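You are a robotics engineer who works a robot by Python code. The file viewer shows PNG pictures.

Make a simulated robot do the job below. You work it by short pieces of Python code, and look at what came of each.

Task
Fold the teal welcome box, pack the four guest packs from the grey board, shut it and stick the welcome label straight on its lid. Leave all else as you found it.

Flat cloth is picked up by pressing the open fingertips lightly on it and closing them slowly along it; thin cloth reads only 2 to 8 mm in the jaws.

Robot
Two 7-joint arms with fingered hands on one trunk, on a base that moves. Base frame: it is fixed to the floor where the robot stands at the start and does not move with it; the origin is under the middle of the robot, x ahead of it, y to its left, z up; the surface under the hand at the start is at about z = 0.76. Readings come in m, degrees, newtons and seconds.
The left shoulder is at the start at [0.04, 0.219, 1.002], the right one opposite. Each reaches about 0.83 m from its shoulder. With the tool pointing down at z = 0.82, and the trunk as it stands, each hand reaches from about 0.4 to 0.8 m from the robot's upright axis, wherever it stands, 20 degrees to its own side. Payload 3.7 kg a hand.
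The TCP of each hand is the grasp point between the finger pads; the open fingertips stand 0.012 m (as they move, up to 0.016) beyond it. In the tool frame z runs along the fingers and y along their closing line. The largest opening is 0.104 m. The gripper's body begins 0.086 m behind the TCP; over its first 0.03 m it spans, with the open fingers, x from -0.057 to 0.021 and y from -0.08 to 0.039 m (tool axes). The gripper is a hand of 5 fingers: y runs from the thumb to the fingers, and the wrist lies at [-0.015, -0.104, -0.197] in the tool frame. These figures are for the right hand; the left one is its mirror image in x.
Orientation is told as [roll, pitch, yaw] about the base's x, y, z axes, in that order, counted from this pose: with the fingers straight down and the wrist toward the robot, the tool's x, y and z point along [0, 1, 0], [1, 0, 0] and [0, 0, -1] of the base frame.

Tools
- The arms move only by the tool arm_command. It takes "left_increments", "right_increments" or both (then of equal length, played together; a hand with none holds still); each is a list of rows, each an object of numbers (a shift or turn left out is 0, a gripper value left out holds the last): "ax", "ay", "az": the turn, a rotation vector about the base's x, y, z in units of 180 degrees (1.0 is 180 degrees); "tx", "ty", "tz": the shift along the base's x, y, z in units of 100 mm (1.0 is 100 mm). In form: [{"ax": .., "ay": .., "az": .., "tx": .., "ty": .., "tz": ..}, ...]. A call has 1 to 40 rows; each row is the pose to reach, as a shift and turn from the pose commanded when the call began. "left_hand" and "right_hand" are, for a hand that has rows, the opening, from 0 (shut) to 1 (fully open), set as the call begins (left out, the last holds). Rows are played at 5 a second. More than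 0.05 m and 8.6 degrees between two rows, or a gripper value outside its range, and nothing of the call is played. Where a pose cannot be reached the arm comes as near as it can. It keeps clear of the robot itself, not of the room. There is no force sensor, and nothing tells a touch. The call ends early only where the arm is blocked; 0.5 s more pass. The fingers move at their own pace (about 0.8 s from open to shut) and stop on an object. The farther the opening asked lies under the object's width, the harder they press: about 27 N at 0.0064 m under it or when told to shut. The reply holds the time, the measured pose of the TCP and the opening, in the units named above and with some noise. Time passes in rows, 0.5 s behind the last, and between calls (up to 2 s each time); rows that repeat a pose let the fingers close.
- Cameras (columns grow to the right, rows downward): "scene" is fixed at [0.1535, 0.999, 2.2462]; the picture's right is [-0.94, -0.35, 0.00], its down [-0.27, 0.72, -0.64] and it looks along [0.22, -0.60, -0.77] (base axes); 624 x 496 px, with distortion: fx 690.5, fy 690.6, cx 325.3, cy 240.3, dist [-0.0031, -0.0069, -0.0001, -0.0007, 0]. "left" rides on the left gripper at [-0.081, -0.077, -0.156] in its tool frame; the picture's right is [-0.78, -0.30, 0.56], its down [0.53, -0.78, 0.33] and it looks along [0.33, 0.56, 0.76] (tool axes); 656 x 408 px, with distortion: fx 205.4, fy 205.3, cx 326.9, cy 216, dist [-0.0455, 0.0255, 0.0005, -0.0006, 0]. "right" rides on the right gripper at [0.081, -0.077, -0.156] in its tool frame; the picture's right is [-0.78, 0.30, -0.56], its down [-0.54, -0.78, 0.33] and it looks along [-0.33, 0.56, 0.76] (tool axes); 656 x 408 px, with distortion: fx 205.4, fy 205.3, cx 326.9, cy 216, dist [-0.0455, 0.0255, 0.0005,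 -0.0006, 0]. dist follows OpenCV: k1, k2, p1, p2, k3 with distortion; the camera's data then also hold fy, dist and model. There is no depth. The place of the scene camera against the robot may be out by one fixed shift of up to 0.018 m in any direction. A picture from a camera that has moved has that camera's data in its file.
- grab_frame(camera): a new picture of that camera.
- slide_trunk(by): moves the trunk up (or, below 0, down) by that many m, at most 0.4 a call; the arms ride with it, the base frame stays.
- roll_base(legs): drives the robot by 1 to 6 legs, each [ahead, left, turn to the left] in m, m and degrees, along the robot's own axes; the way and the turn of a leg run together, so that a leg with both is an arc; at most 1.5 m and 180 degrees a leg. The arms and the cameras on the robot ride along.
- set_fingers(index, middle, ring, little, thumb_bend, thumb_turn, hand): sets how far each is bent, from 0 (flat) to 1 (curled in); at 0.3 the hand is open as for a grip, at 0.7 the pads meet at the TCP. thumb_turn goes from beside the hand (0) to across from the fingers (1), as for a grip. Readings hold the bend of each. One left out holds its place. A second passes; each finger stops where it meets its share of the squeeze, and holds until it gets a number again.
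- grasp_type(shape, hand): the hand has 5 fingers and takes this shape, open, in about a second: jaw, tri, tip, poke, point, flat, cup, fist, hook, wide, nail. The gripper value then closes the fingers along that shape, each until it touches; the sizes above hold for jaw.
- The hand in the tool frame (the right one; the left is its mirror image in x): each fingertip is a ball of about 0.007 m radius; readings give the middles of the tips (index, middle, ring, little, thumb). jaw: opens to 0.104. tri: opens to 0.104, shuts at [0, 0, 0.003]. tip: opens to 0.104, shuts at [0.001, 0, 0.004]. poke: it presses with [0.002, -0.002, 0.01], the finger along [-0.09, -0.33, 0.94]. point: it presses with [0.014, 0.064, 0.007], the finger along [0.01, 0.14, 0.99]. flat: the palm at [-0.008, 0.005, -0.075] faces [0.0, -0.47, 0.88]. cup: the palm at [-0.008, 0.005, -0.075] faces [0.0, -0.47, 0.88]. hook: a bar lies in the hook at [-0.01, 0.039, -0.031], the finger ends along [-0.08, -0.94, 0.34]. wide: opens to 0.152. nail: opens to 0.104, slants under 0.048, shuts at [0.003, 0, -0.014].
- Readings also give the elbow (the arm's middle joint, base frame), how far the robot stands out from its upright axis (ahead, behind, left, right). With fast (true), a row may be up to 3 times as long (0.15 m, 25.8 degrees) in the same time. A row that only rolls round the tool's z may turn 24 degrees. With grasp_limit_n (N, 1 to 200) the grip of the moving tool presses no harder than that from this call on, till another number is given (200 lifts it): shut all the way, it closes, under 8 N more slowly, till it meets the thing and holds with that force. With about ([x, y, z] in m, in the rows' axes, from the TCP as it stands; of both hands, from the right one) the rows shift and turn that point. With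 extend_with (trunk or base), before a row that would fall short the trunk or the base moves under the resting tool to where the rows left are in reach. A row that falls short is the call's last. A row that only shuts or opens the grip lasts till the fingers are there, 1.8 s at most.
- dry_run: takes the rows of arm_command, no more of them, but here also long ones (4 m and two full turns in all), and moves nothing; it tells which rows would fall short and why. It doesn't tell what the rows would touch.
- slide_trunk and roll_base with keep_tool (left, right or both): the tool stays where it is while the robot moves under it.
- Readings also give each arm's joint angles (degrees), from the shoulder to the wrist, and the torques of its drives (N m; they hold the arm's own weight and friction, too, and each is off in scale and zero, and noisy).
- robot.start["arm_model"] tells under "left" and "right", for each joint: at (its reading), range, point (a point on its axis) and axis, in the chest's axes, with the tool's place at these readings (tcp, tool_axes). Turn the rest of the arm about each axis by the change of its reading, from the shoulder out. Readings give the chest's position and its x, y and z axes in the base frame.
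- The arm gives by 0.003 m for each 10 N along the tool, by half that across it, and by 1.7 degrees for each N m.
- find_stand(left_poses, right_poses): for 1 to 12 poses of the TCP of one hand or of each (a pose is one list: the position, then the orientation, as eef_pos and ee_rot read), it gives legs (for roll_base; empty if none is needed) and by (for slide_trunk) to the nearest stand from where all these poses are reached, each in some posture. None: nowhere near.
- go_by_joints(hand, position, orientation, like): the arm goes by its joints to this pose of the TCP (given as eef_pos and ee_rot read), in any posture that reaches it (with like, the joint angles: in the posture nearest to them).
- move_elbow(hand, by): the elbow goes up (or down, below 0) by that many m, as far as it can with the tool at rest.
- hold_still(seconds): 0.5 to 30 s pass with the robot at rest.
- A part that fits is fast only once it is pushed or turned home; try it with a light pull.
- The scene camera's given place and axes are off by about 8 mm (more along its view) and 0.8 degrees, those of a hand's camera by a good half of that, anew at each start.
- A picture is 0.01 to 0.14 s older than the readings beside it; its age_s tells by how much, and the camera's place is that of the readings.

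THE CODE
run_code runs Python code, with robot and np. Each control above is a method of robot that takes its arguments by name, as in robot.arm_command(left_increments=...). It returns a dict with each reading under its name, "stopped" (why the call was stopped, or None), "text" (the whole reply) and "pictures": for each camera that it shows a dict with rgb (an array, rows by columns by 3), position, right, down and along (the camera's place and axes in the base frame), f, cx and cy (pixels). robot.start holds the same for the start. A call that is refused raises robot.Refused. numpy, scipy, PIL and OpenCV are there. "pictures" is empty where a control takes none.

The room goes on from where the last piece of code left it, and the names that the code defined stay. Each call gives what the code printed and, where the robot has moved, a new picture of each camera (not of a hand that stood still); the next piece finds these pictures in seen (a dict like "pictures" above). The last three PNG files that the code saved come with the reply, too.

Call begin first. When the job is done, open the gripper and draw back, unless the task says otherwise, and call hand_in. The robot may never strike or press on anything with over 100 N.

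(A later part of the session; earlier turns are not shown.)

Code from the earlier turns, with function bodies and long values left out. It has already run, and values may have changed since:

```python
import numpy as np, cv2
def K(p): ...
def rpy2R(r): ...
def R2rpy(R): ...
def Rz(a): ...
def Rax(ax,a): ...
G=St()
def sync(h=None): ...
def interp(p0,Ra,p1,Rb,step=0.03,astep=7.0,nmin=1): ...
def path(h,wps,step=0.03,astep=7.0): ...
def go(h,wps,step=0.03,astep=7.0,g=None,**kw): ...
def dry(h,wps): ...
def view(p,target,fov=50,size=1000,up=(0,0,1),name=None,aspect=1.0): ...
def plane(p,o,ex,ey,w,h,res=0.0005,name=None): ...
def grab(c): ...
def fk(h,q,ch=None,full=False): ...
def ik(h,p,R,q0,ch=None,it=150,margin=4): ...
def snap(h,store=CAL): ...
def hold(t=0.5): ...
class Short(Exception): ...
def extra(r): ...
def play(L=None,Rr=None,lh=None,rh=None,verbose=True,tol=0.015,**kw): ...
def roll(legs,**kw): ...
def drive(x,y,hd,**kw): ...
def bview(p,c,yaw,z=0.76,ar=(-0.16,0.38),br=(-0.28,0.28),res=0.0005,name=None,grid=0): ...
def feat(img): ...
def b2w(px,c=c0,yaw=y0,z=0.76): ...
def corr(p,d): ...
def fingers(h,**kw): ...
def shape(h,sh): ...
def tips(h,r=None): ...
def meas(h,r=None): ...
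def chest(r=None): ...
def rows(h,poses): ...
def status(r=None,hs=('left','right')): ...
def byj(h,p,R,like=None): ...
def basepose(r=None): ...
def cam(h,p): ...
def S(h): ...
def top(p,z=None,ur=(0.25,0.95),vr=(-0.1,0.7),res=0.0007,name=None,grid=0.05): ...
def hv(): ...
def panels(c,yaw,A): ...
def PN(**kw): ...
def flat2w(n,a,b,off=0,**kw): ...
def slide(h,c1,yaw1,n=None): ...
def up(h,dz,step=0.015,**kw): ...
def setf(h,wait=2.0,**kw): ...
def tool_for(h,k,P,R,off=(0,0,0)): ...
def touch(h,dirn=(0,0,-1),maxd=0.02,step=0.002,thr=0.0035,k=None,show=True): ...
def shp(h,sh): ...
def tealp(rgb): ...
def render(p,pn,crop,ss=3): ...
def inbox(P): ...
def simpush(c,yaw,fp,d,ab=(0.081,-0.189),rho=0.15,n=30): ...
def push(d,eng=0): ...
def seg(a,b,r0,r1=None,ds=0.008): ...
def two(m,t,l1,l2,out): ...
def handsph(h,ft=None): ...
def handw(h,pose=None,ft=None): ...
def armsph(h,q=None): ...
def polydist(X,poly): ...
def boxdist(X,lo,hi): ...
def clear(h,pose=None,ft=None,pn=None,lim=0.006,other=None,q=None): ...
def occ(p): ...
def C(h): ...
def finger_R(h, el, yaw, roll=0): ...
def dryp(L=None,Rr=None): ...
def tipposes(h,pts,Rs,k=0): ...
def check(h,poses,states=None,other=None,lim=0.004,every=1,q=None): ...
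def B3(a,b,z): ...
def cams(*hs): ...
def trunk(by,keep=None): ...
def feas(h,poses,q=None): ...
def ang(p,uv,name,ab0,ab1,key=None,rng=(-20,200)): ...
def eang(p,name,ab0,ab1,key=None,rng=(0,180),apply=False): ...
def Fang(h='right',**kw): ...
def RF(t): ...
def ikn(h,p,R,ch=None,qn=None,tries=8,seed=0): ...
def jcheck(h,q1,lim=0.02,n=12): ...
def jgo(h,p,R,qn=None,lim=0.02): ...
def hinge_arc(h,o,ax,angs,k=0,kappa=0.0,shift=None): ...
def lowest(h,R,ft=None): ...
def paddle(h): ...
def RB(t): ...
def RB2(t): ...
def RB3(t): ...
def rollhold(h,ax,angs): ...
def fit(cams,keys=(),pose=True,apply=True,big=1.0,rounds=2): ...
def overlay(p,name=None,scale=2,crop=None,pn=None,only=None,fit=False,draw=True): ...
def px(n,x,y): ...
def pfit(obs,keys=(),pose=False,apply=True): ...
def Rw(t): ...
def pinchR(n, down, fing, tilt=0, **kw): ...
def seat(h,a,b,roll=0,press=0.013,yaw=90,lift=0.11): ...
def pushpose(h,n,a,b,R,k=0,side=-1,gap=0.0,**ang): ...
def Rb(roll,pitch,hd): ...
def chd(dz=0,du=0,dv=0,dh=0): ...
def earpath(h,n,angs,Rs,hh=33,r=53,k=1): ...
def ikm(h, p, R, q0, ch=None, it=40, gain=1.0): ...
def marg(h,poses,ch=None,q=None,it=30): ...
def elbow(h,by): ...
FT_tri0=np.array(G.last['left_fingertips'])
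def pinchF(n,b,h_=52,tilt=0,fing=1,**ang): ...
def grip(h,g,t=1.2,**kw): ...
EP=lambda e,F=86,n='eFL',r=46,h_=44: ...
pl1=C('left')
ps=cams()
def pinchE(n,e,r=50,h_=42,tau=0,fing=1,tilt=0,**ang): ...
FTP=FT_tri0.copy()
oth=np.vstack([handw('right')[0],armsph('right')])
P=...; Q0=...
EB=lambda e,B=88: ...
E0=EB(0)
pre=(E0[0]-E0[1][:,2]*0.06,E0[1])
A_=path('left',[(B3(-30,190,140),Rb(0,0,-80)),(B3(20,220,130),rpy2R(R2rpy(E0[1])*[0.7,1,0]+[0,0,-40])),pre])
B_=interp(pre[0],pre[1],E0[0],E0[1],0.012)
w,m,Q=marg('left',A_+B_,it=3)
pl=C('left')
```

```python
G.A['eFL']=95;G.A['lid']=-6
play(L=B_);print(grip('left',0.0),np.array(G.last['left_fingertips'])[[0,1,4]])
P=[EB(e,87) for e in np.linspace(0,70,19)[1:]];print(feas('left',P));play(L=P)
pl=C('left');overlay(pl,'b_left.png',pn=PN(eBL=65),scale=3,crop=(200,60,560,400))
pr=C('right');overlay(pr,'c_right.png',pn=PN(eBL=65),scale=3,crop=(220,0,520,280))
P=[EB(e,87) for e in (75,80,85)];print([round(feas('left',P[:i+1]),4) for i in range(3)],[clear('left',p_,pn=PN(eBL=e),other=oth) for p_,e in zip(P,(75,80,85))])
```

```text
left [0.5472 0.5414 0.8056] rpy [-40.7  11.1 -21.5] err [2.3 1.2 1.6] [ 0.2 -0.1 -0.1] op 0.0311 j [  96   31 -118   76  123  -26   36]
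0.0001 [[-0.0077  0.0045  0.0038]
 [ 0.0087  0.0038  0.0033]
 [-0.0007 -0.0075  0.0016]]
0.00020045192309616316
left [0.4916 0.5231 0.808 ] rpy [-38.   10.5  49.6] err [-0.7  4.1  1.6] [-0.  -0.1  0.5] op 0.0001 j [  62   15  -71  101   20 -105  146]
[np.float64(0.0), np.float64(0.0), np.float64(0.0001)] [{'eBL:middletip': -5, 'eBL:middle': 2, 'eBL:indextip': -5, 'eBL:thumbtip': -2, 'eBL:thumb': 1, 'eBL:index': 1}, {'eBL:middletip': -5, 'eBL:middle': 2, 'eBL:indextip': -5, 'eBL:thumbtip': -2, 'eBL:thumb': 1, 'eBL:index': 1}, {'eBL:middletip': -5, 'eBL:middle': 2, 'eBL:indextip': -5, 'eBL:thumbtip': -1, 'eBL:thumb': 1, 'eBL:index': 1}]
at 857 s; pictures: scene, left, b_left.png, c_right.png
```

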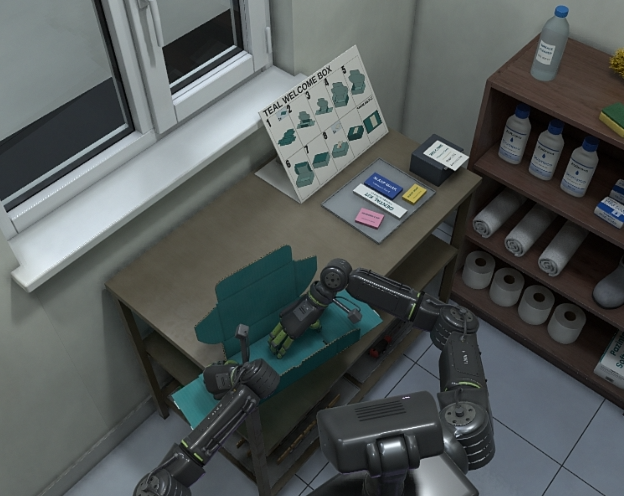

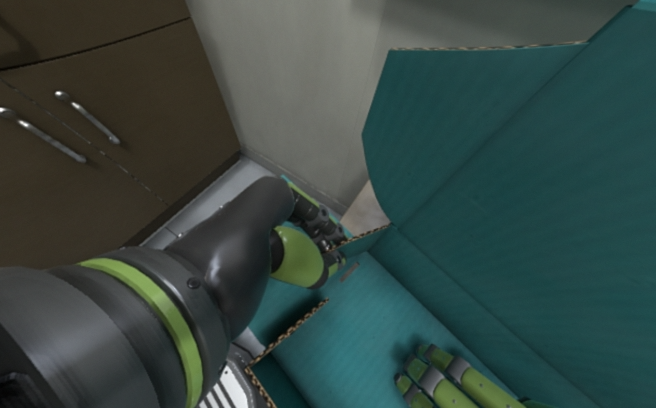

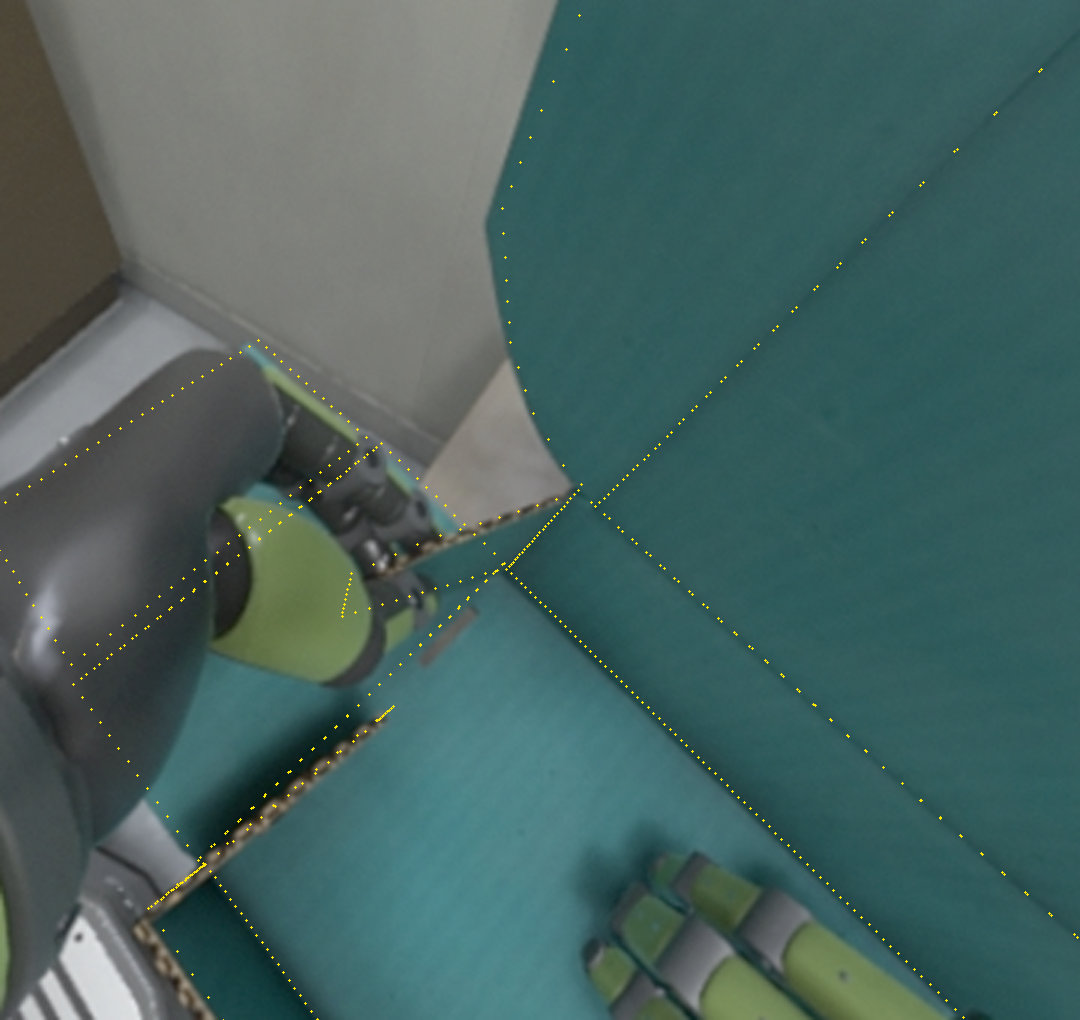

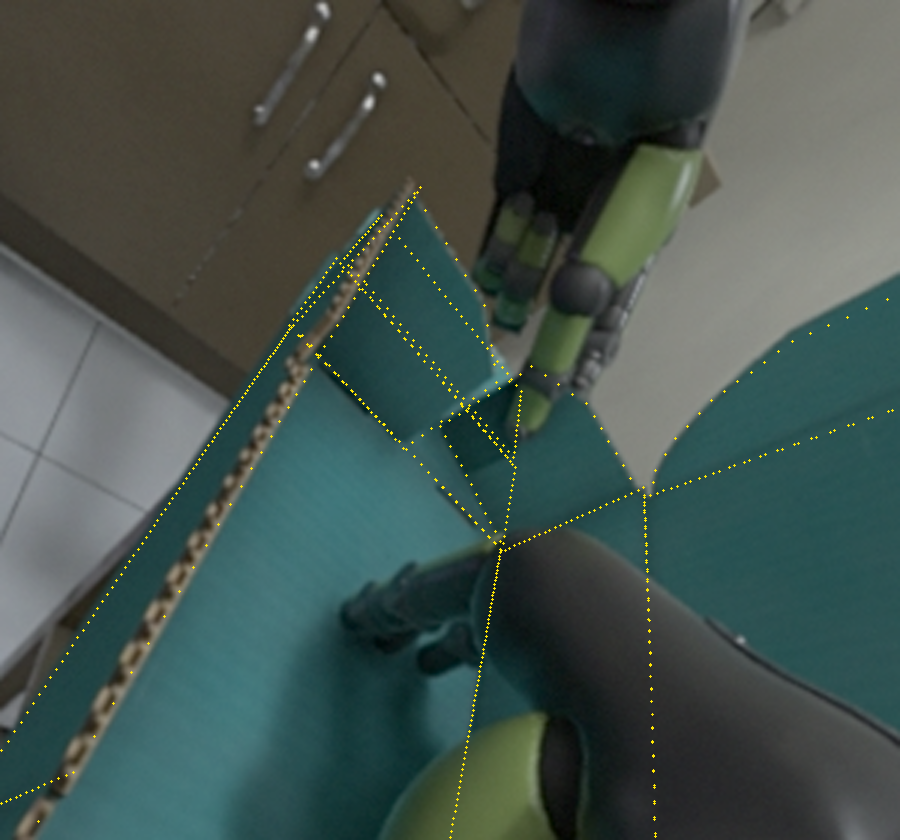

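```python
try:
    play(L=[EB(e,87) for e in (74,78,82,86)])
except Short: pass
hold(4)
go('left',[EB(e,87) for e in np.linspace(80,54,8)])
grip('left',0.3)
p_,R_=G.cmd['left'];go('left',[(p_-R_[:,2]*0.065,R_,0.015)])
pl=C('left');print(eang(pl,'eBL',(145,114),(142,150),rng=(10,100),apply=True))
overlay(pl,'b_left.png',scale=3,crop=(200,60,560,400))
e0=G.A['eBL']
for tau,tilt in((0,0),(15,0),(0,15),(15,15),(25,15)):
    es=np.linspace(e0,135,6);P=[pinchE('eBL',e,tau=tau,fing=1,tilt=tilt,B=87) for e in es]
    w,m,Q=marg('left',P,q=[95,20,-100,70,120,-60,-60],it=25);c={}
    for i,(e,ps_) in enumerate(zip(es,P)):
        for k,v in clear('left',ps_,ft=None if i==0 else FTP,pn=PN(eBL=e),other=oth,lim=0.008,q=Q[i]).items():
            if not k.startswith('eBL'):c[k]=(int(e),v) if v<c.get(k,(0,99))[1] else c[k]
    print(tau,tilt,w,m,c,np.round(Q[0]),np.round(Q[-1]))
```

```text
left [0.4879 0.51   0.8094] rpy [-37.9   9.7  65.6] err [1.6 3.5 2.8] [-0.  -0.3  0.5] op 0.0001 j [  65    6  -74   91   21 -116  160]
left [0.5028 0.5315 0.8082] rpy [-38.3  10.9  33.2] err [1.2 2.  2.1] [ 0.3 -0.2  0.2] op 0.0001 j [ 66  26 -75 105  28 -87 136]
left [0.4875 0.5699 0.8569] rpy [-38.3  11.   33.1] err [-0.3  1.1  0.9] [ 0.2 -0.1  0.1] op 0.0326 j [ 68  32 -70 115  34 -93 134]
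(51.5, 0.04)
0 0 0.467 1 {'B:little': (135, 3), 'lid:little': (135, -10), 'lid:palm': (118, -16), 'wL:wrist': (51, -19), 'wL:arm': (51, -16), 'wL:little': (135, -4), 'wL:ringtip': (51, 5), 'wL:littletip': (51, -5), 'wL:palm': (68, -23), 'T:arm': (68, -24), 'B:ring': (135, 0), 'B:middle': (135, -8), 'lid:ring': (135, -10), 'lid:middle': (135, -7), 'lid:littletip': (135, 5), 'B:index': (135, 7), 'lid:index': (135, 7)} [  85.   -8.  -76.    8.  110. -103. -109.] [ 111.  -22.  -77.    3.  105. -101. -131.]
15 0 0.0 32 {'wL:wrist': (51, 7), 'wL:palm': (51, -6), 'eFL:index': (68, 7), 'lid:palm': (135, -6), 'B:ring': (135, 7), 'B:middle': (135, -3), 'lid:ring': (135, 4), 'lid:middle': (135, -3), 'lid:little': (135, 1)} [  80.   15.  -79.   50.  117.  -83. -100.] [ 83.  14. -87.  84.  56. -64.  27.]
0 15 0.0 24 {'eFL:index': (51, 2), 'lid:palm': (135, -18), 'wL:wrist': (51, -17), 'wL:arm': (51, -21), 'wL:little': (118, 0), 'wL:littletip': (135, 3), 'wL:palm': (51, -14), 'B:little': (135, -1), 'lid:little': (135, -10), 'lid:littletip': (135, -8), 'lid:ring': (118, -9), 'B:ring': (135, -6), 'B:middle': (135, -8), 'lid:middle': (135, -9), 'B:index': (135, 1), 'lid:ringtip': (135, 1), 'lid:index': (135, 1)} [ 88.   2. -92.  36. 114. -91. -93.] [ 87.   6. -90.  60.  86. -69.  10.]
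15 15 0.0 26 {'eFL:index': (51, 0), 'lid:palm': (135, -14), 'lid:ring': (135, -11), 'lid:little': (135, -10), 'B:ring': (135, 1), 'B:middle': (135, -9), 'B:index': (135, 6), 'lid:middle': (135, -7), 'lid:littletip': (135, 6), 'lid:index': (135, 7)} [ 85.  17. -87.  64. 108. -74. -87.] [ 89.   3. -93.  67.  71. -72.  20.]
25 15 0.0 24 {'eFL:middle': (51, 7), 'eFL:index': (51, -1), 'lid:palm': (135, -12), 'B:ring': (135, 6), 'B:middle': (135, -6), 'B:index': (135, 8), 'lid:ring': (135, -2), 'lid:middle': (135, -4), 'lid:little': (135, -4)} [ 83.  24. -85.  76. 103. -64. -85.] [ 89.   1. -95.  70.  61. -77.  24.]
at 868 s; pictures: scene, left, b_left.png
```

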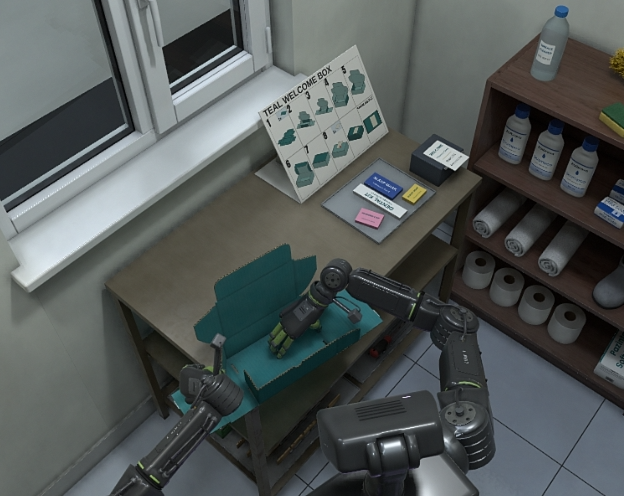

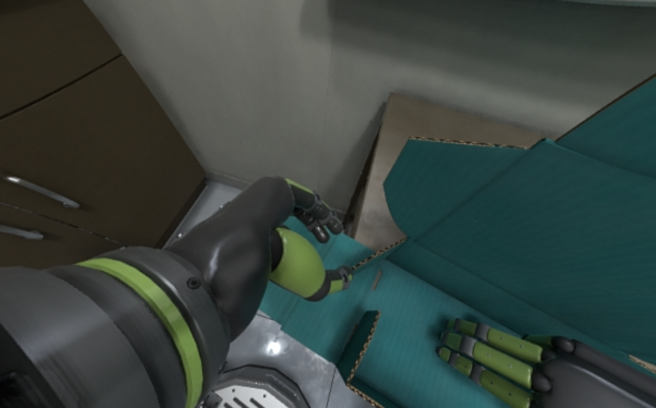

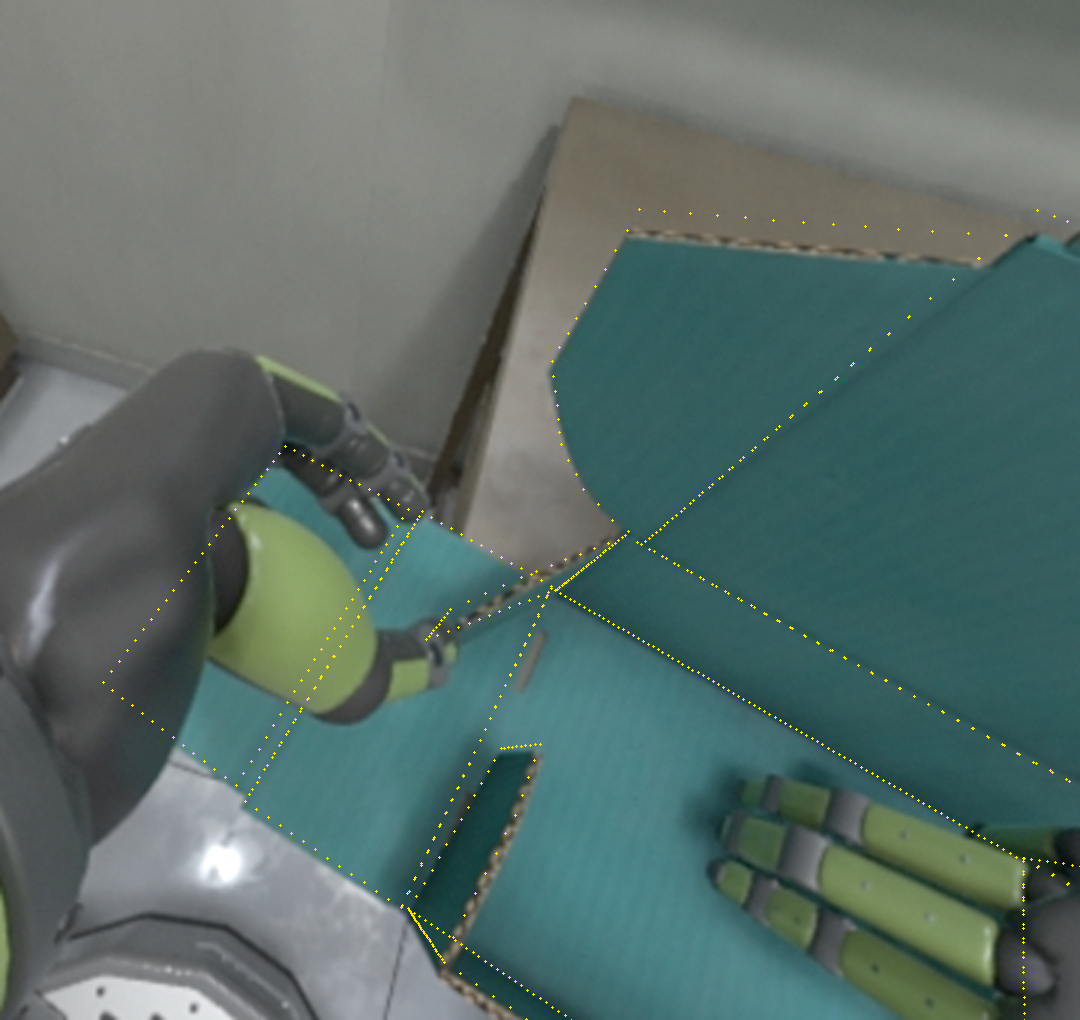

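```python
G.A['eBL']=57;G.A['lid']=-8;e0=57
for tau,tilt in((20,-10),(25,-15),(30,-10),(30,-20),(20,-20)):
    es=np.linspace(e0,132,6);P=[pinchE('eBL',e,tau=tau,fing=1,tilt=tilt,B=87,r=52) for e in es]
    w,m,Q=marg('left',P,q=[80,20,-80,60,120,-70,-90],it=25);c={}
    for i,(e,ps_) in enumerate(zip(es,P)):
        for k,v in clear('left',ps_,ft=None if i==0 else FTP,pn=PN(eBL=e),other=oth,lim=0.008,q=Q[i]).items():
            if not k.startswith('eBL'):c[k]=(int(e),v) if v<c.get(k,(0,99))[1] else c[k]
    print(tau,tilt,w,m,c,np.round(Q[0]),np.round(Q[-1]))
```

```text
20 -10 0.0 35 {'wL:palm': (57, 7), 'eFL:index': (72, 7), 'eFL:thumb': (117, 2)} [  74.   19.  -70.   54.  119.  -80. -101.] [ 75.  19. -83.  94.  41. -60.  27.]
25 -15 0.0 34 {'eFL:index': (87, 6), 'eFL:thumb': (117, 0)} [  70.   20.  -64.   54.  120.  -81. -107.] [ 69.  21. -79.  98.  30. -60.  25.]
30 -10 0.0 40 {'eFL:index': (72, 4), 'eFL:thumb': (117, -1)} [  69.   24.  -65.   65.  116.  -73. -105.] [ 73.  17. -83.  97.  30. -66.  26.]
30 -20 0.0 32 {'eFL:index': (87, 3), 'eFL:thumb': (132, -5)} [  67.   20.  -59.   53.  121.  -83. -114.] [ 62.  21. -74. 101.  21. -59.  20.]
20 -20 0.0 26 {'wL:littletip': (57, 5), 'wL:little': (57, 6), 'wL:palm': (57, 0), 'eFL:index': (87, 7), 'eFL:thumb': (132, -3)} [  72.   14.  -64.   41.  123.  -89. -110.] [ 65.  23. -75.  99.  31. -53.  24.]
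at 868 s; pictures: none, as the robot has not moved
```

```python
EB2=lambda e,B=87:pinchE('eBL',e,tau=22,fing=1,tilt=-9,B=B,r=50,h_=44)
E0=EB2(57,88);pre=(E0[0]+Rz(G.yaw)@[-0.022,0.022,0.055],E0[1])
A_=path('left',[(B3(-30,210,130),rpy2R([-15,5,-30])),(B3(-20,210,130),rpy2R([0,0,-90])),pre])
B_=interp(pre[0],pre[1],E0[0],E0[1],0.012)
print(feas('left',A_+B_+[EB2(e) for e in range(60,135,10)]))
w,m,Q=marg('left',A_+B_,it=3);print(w,m);bad=False
for i,p_ in enumerate(A_+B_):
    c=clear('left',p_,other=oth,q=Q[i],lim=0.006)
    if c:print(i,len(A_),c);bad|=min(c.values())<1
assert not bad
play(L=A_);play(L=B_)
pl=C('left');overlay(pl,'b_left.png',scale=3,crop=(200,60,560,400))
```

```text
0.0002839022715730837
0.0 25
left [0.4817 0.5553 0.8632] rpy [  20.9   -9.5 -139.9] err [-1.   0.8  0.8] [-0.2 -0.2 -0.1] op 0.0326 j [ 72  26 -59  70 112 -83 -91]
left [0.4985 0.5272 0.8078] rpy [  20.7   -9.5 -139.9] err [-0.4 -0.7  0.4] [-0.  -0.1 -0.1] op 0.0326 j [ 70  19 -62  59 110 -81 -99]
at 876 s; pictures: scene, left, b_left.png
```

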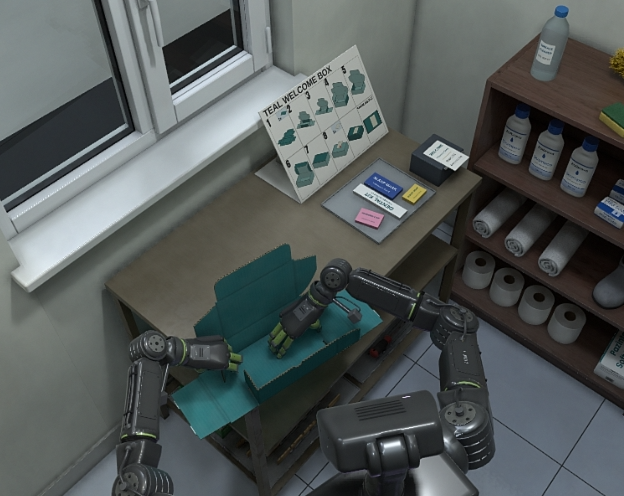

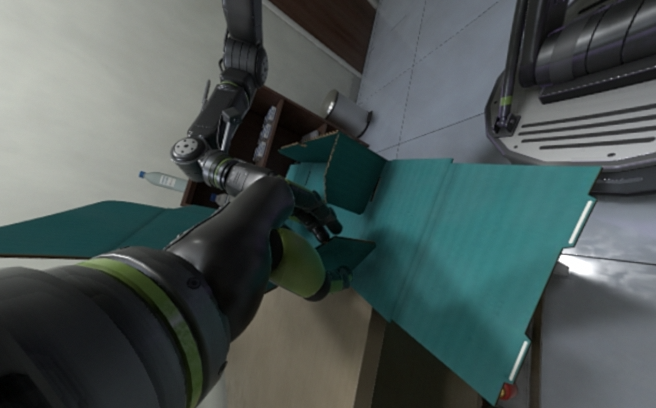

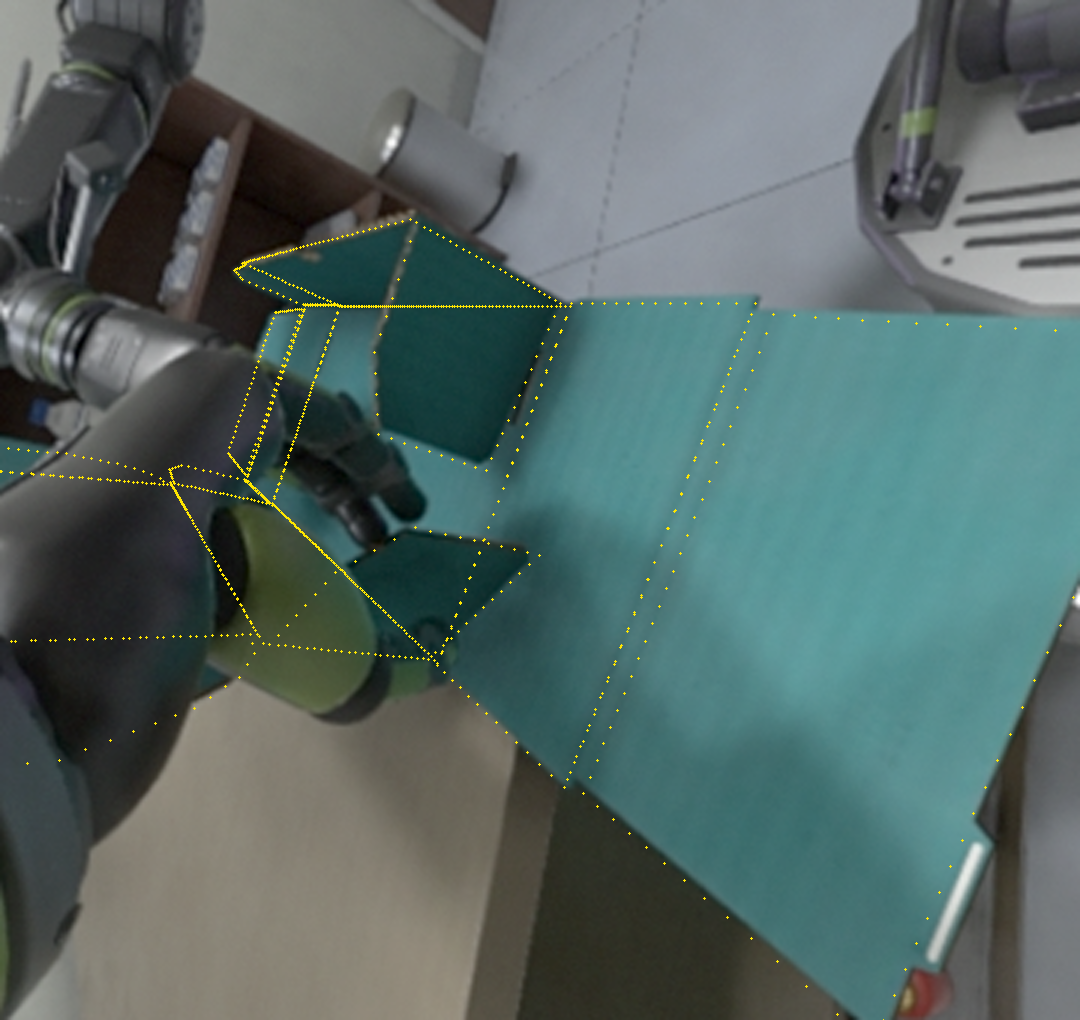

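```python
print(grip('left',0.0))
play(L=[EB2(e) for e in np.linspace(57,133,20)[1:]])
pl1=C('left');hold(5)
play(L=[EB2(e,88) for e in np.linspace(133,98,12)[1:]])
grip('left',0.28);hold(0.5)
p_,R_=G.cmd['left'];go('left',[(p_+Rz(G.yaw)@[-0.015,0.005,0.06],R_,0.012),(B3(-10,170,140),Rb(0,-10,-80))])
ps=cams();pl=ps[1];G.A['eBL']=95;fit(ps,(),pose=True)
print(Fang('right',rng=(60,130)),eang(pl,'eFL',(-145,114),(-142,150),rng=(60,150)),eang(pl,'eBL',(145,114),(142,150),rng=(60,150)))
overlay(pl1,'a_held.png',pn=PN(eBL=130),scale=3,crop=(200,60,560,400))
overlay(pl,'b_left.png',scale=3,crop=(200,60,560,400));overlay(ps[2],'c_right.png',scale=3,crop=(220,0,520,280))
```

```text
0.0001
left [0.4917 0.4676 0.8085] rpy [ 20.   -5.9 -63.7] err [1.3 0.8 0.6] [ 0.5  0.2 -0. ] op 0.0001 j [ 69  17 -73  94  36 -68  20]
left [0.4834 0.4979 0.8083] rpy [ 20.5  -8.2 -98.8] err [-0.1  1.4  0.6] [-0.1 -0.3 -0.1] op 0.0001 j [ 70  29 -73  92  77 -48 -32]
left [0.4621 0.5678 0.9052] rpy [  0.2 -10.  -93.8] err [-1.6 -0.2  2.2] [-0.  -0.2 -0.2] op 0.0304 j [ 77  36 -64  91 102 -67 -30]
fit [0.4324 0.4024] -12.8 {}
(89.5, 0.33) (99.0, 0.4) (107.0, 0.21)
at 897 s; pictures: scene, left, a_held.png, b_left.png, c_right.png
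```

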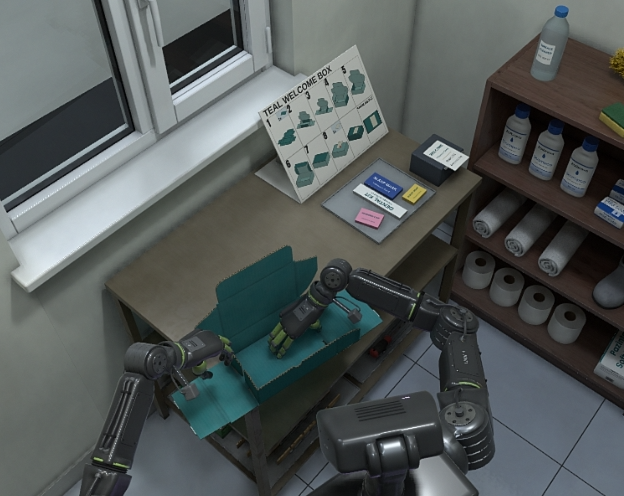

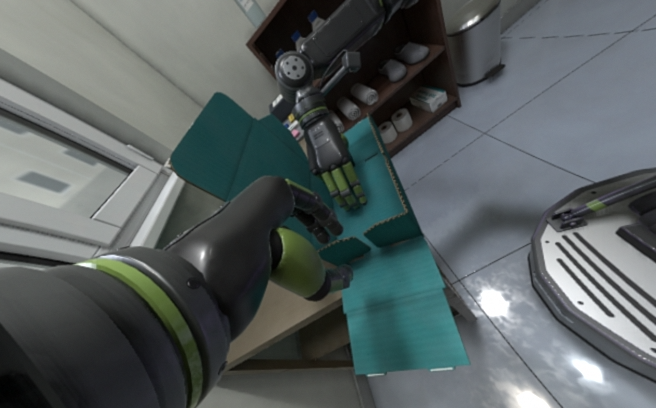

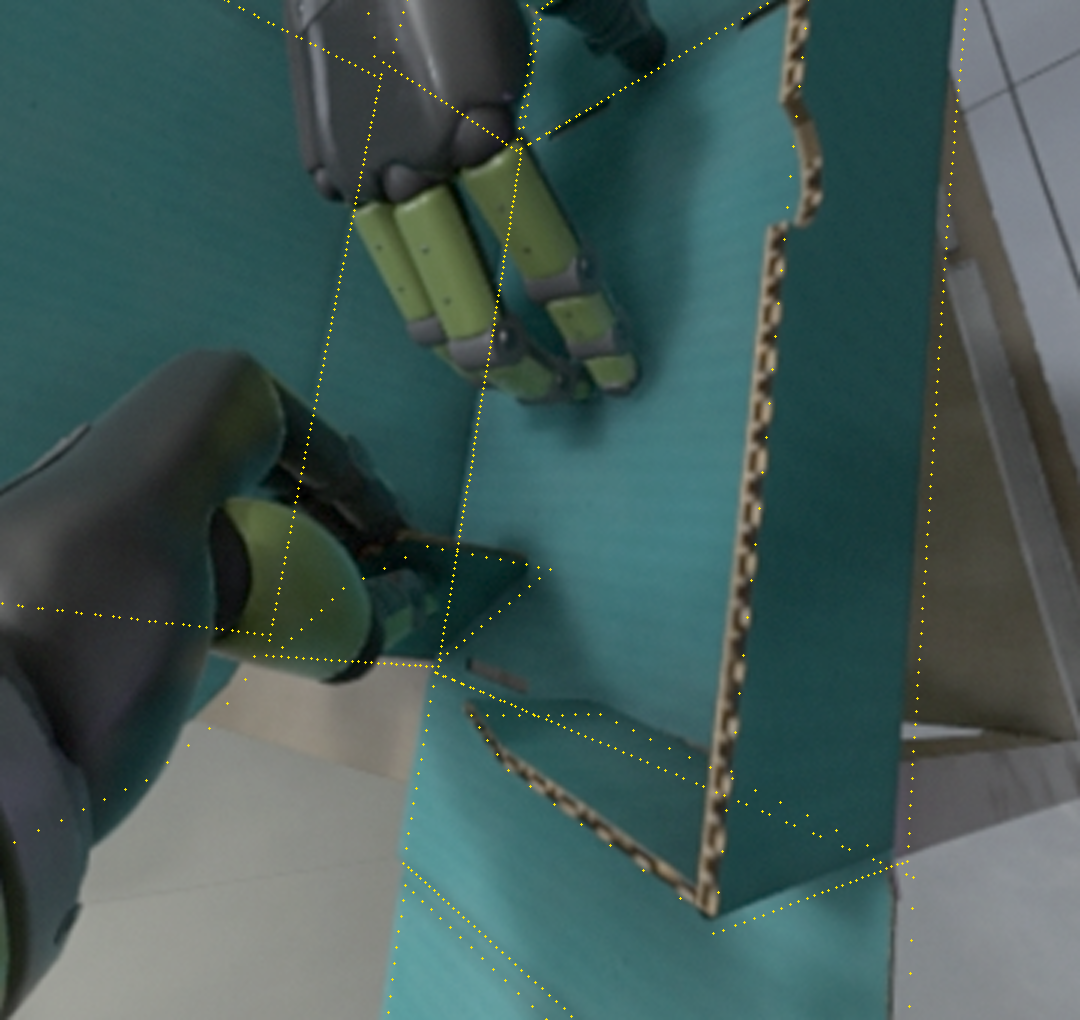

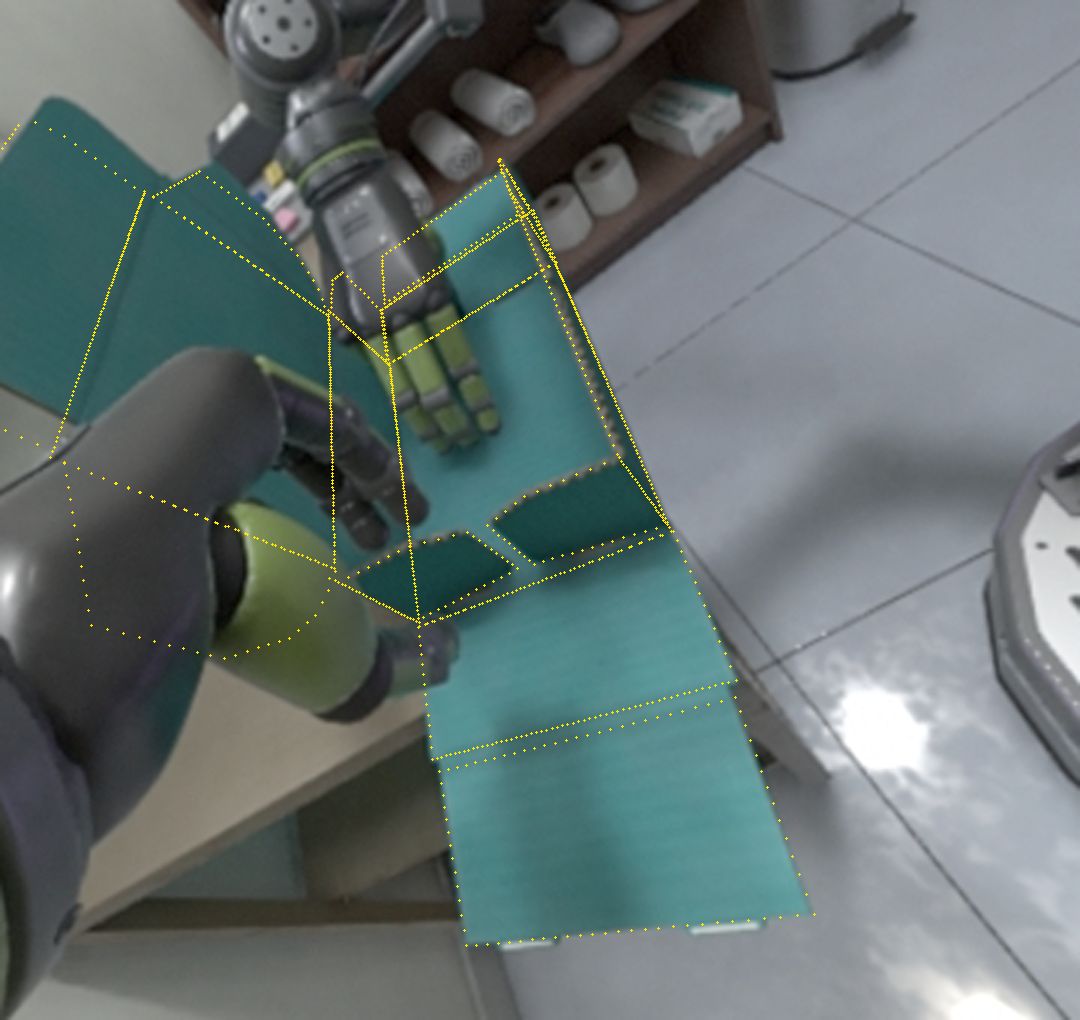

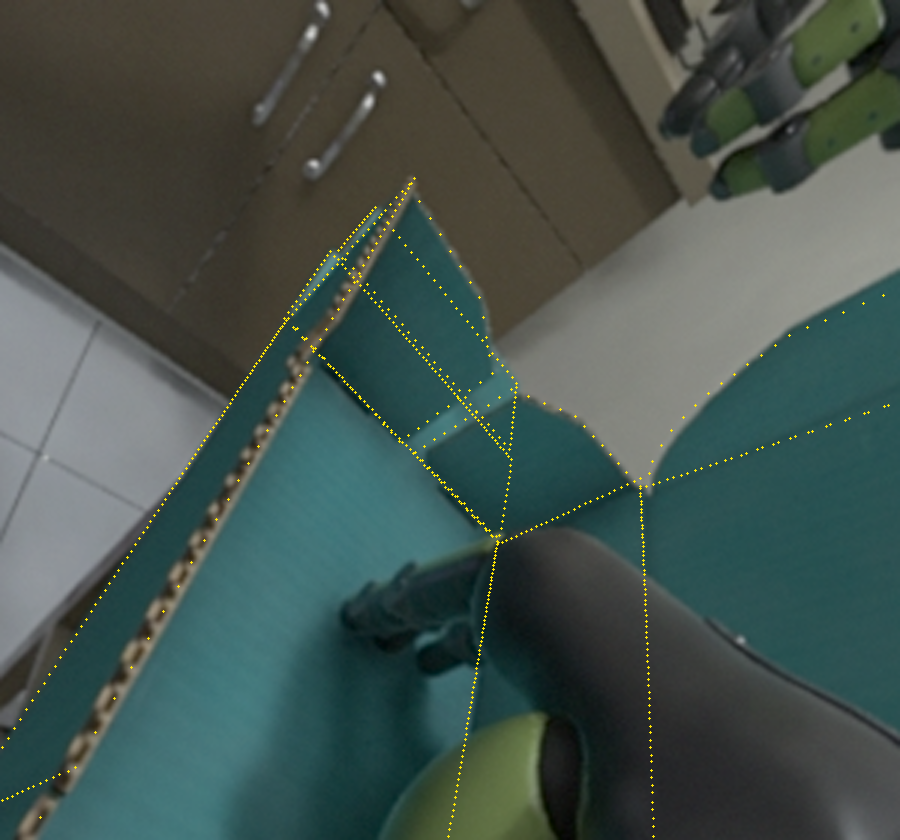

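```python
G.A['eFL']=97;G.A['eBL']=96;G.A['F']=89.5
go('left',[(B3(-10,320,130),Rb(0,-35,-88))],verbose=False)
paddle('left');FT_pad=np.array(G.last['left_fingertips'])
elbow('left',-0.2)
sts=[dict(oL=t,iL=f) for t,f in((-8,0),(0,0),(10,0),(20,2),(30,4),(40,5),(50,6),(60,6),(70,6),(80,6),(90,8),(91,22),(91,36),(91,50),(91,65),(91,80),(91,95),(90,110))]
P=[]
for s in sts:
    tot=s['oL']+s['iL'];pit=np.interp(tot,[0,45,98,140,200],[-82,-78,-62,-45,-20])
    ps_,n,loc=pushpose('left','iL',0,194+52,Rb(0,pit,-90),k=1,**s);P.append(ps_);print(s,n,loc,inbox(ps_[0]))
A_=path('left',[(B3(-10,330,40),P[0][1]),(P[0][0]+Rz(G.yaw)@[0,0.08,-0.005],P[0][1]),(P[0][0],P[0][1],0.02)])
w,m,Q=marg('left',A_+P,it=6);print(w,m,feas('left',A_+P),np.round(Q[len(A_)]),np.round(Q[-1]))
oth=np.vstack([handw('right')[0],armsph('right')])
for i,p_ in enumerate(A_+P):
    s=sts[i-len(A_)] if i>=len(A_) else {}
    c={k:v for k,v in clear('left',p_,pn=PN(**s),other=oth,q=Q[i],lim=0.008).items() if not(s and k.startswith('iL'))}
    if c:print(i,s,c)
```

```text
None ['left hand out of reach, approached as far as the arm can: row 1'] [0.5842, 0.7596, 0.8478]
left [0.4945 0.7146 0.8947] rpy [   0.3  -35.1 -100.9] err [ 0.9 -2.   1.7] [-0.1 -0.2  0.1] op 0.0038 j [  44   23    6   77   94 -107  -60]
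{'oL': -8, 'iL': 0} ring [ 16. 271.] [[-11.2 244.6 -64.7]]
{'oL': 0, 'iL': 0} ring [ 16. 271.] [[-11.2 251.3 -44.6]]
{'oL': 10, 'iL': 0} ring [ 16. 275.] [[-11.2 254.2 -12. ]]
{'oL': 20, 'iL': 2} ring [ 16. 272.] [[-11.2 250.8  19.7]]
{'oL': 30, 'iL': 4} middle [ -0. 270.] [[-11.2 240.5  48.8]]
{'oL': 40, 'iL': 5} ring [ 16. 267.] [[-11.2 225.6  72.7]]
{'oL': 50, 'iL': 6} indextip [-17. 246.] [[-11.2 207.9  92.1]]
{'oL': 60, 'iL': 6} indextip [-17. 246.] [[-11.2 189.6 106.1]]
{'oL': 70, 'iL': 6} indextip [-17. 246.] [[-11.2 169.2 116.6]]
{'oL': 80, 'iL': 6} indextip [-17. 246.] [[-11.2 147.4 123.5]]
{'oL': 90, 'iL': 8} middletip [  0. 246.] [[-11.2 122.8 126.5]]
{'oL': 91, 'iL': 22} middletip [ -0. 246.] [[-11.2 107.4 125.7]]
{'oL': 91, 'iL': 36} middletip [ -0. 246.] [[-11.2  95.  121.8]]
{'oL': 91, 'iL': 50} thumbtip [-11. 229.] [[-11.2  84.5 115.8]]
{'oL': 91, 'iL': 65} thumbtip [-11. 229.] [[-11.2  75.8 108.5]]
{'oL': 91, 'iL': 80} thumbtip [-11. 230.] [[-11.2  68.7  99.4]]
{'oL': 91, 'iL': 95} thumbtip [-11. 231.] [[-11.2  63.5  88.7]]
{'oL': 90, 'iL': 110} thumbtip [-11. 232.] [[-11.2  62.2  77.8]]
0.91 1 0.03796678165788994 [  46.   11.    7.    3.  110. -114. -122.] [ 169.  -22.  -24.    3.   82. -113. -171.]
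at 914 s; pictures: scene, left
```

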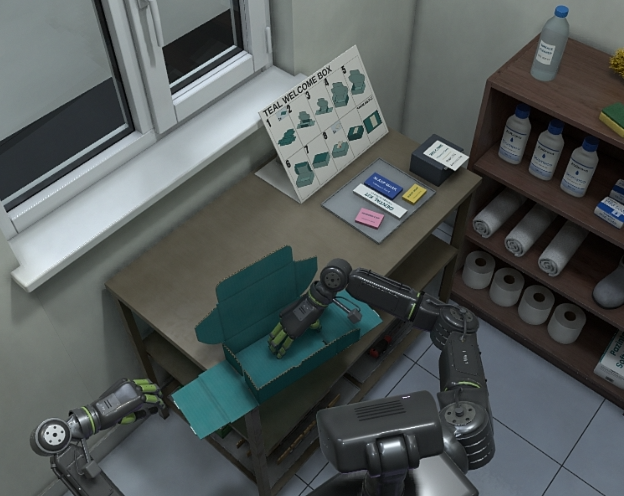

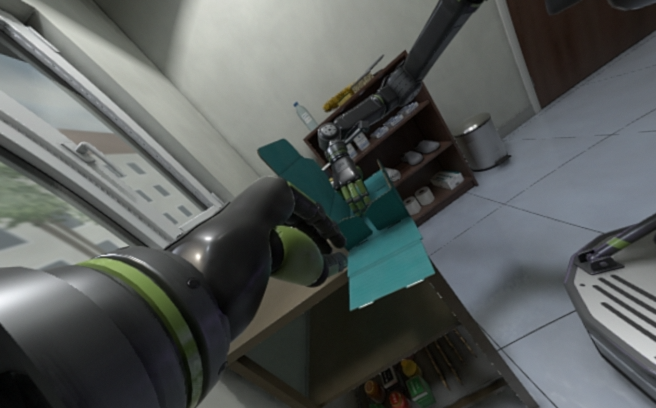

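```python
def wallpath(hd0,p0=-82):
    P=[]
    for s in sts:
        tot=s['oL']+s['iL'];pit=np.interp(tot,[0,45,98,140,200],[p0,-75,-58,-30,0]);hd=np.interp(tot,[0,60],[hd0,-90])
        P.append(pushpose('left','iL',0,194+52,Rb(0,pit,hd),k=1,**s)[0])
    return P
for hd0 in(-90,-75):
    P=wallpath(hd0)
    A_=path('left',[(B3(-30,330,40),P[0][1]),(P[0][0]+Rz(G.yaw)@[-0.02,0.08,-0.005],P[0][1]),(P[0][0],P[0][1],0.02)])
    for dz,du,dv in((0,0,0),(-0.08,0,0),(-0.14,0,0),(-0.08,0.04,0.04)):
        ch=chd(dz,du,dv);w,m,Q=marg('left',A_+P,ch,it=6);w2,m2,Q2=marg('right',[G.cmd['right']],ch)
        print(hd0,dz,du,w,m,m2,np.round(Q[len(A_)]),np.round(Q[-1]))
```

```text
-90 0 0 0.91 1 47 [  46.   11.    4.    3.  113. -114. -122.] [ 169.  -22.  -34.    3.   77. -109. -171.]
-90 -0.08 0 0.023 1 42 [  37.    9.   12.   35.  115. -109.  -99.] [ 69.   1. -37.  74.  70. -98. -32.]
-90 -0.14 0 0.001 1 38 [  34.    3.   22.   54.  110. -107.  -83.] [  75.   -3.  -30.   70.   68. -105.  -31.]
-90 -0.08 0.04 0.0 2 40 [  28.   -1.   19.   53.  108. -106.  -93.] [  65.   -9.  -32.   77.   59. -102.  -29.]
-75 0 0 0.002 1 47 [  32.    6.   22.   27.  107. -105. -117.] [ 56.  -3. -29.  76.  56. -99. -41.]
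-75 -0.08 0 0.0 9 42 [ 24.  -1.  26.  60. 107. -99. -94.] [  66.   -3.  -29.   74.   63. -103.  -35.]
-75 -0.14 0 0.0 8 38 [ 24.  -3.  27.  73. 106. -96. -83.] [  75.   -4.  -29.   70.   67. -106.  -32.]
-75 -0.08 0.04 0.0 12 40 [ 17.  -7.  24.  71. 106. -95. -93.] [  65.   -9.  -32.   77.   59. -103.  -29.]
at 914 s; pictures: none, as the robot has not moved
```

```python
oldR=G.cmd['right']
up('right',0.016,step=0.008,verbose=False);hold(0.3)
trunk(-0.09,keep='right')
go('right',[oldR],step=0.005,tol=0.03)
P=wallpath(-70)
A_=path('left',[(B3(-40,335,20),P[0][1]),(P[0][0]+Rz(G.yaw)@[-0.025,0.075,-0.005],P[0][1]),(P[0][0],P[0][1],0.02)])
w,m,Q=marg('left',A_+P,it=6);print(w,m,feas('left',A_+P))
oth=np.vstack([handw('right')[0],armsph('right')]);bad=False
for i,p_ in enumerate(A_+P):
    s=sts[i-len(A_)] if i>=len(A_) else {}
    c={k:v for k,v in clear('left',p_,pn=PN(**s),other=oth,q=Q[i],lim=0.008).items() if not(s and k.startswith('iL'))}
    if c:print(i,s,c);bad=True
assert not bad and w<0.002
play(L=A_)
ps=cams();fit(ps,(),pose=True);overlay(ps[1],'b_left.png',scale=2)
```

```text
Traceback (most recent call last):
  File "code108", line 2, in <module>
    up('right',0.016,step=0.008,verbose=False);hold(0.3)
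                                               ~~~~^^^^^
  File "code8", line 3, in hold
    G.last=robot.hold_still(seconds=t); return G.last
           ~~~~~~~~~~~~~~~~^^^^^^^^^^^
Refused: 0.3 is not a number from 0.5 to 30
at 915 s; pictures: scene
```

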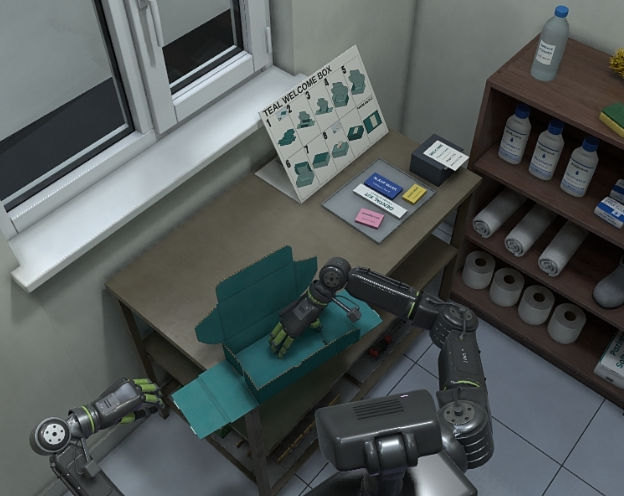

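```python
up('right',0.006,verbose=False)
trunk(-0.09,keep='right')
go('right',[oldR],step=0.005,tol=0.03)
P=wallpath(-70)
A_=path('left',[(B3(-40,335,20),P[0][1]),(P[0][0]+Rz(G.yaw)@[-0.025,0.075,-0.005],P[0][1]),(P[0][0],P[0][1],0.02)])
w,m,Q=marg('left',A_+P,it=6);print(w,m,feas('left',A_+P))
oth=np.vstack([handw('right')[0],armsph('right')]);bad=False
for i,p_ in enumerate(A_+P):
    s=sts[i-len(A_)] if i>=len(A_) else {}
    c={k:v for k,v in clear('left',p_,pn=PN(**s),other=oth,q=Q[i],lim=0.008).items() if not(s and k.startswith('iL'))}
    if c:print(i,s,c);bad=True
assert not bad and w<0.002
play(L=A_)
ps=cams();overlay(ps[1],'b_left.png',scale=2);overlay(ps[0],'a_scene.png',fit=True)
```

```text
None [] [0.1764, 0.6149, 0.9549] [-0.192, 0.279]
left [0.4954 0.7139 0.805 ] rpy [   0.3  -34.9 -101.1] err [0. 0. 0.] [0. 0. 0.] op 0.0038 j [  44   23    6   77   94 -107  -59]
right [0.424  0.3423 0.7817] rpy [-5.2  0.  76.8] err [0. 0. 0.] [0. 0. 0.] op 0.1034 j [ 73  42 -58  83 102 -83 -56]
right [0.425  0.3487 0.7714] rpy [-5.8 -1.7 76.5] err [ 0.   3.  13.2] [ 1.5 -1.2 -0.2] op 0.1053 j [ 71  42 -57  83 102 -81 -57]
0.0 10 3.018374995020478e-05
left [0.4717 0.6418 0.699 ] rpy [ -0.8 -82.1 -82. ] err [-2.1  2.2  0.7] [-0.1  0.1  0. ] op 0.0038 j [ 17   9   8  68 126 -83 -98]
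at 923 s; pictures: scene, left, b_left.png, a_scene.png
```

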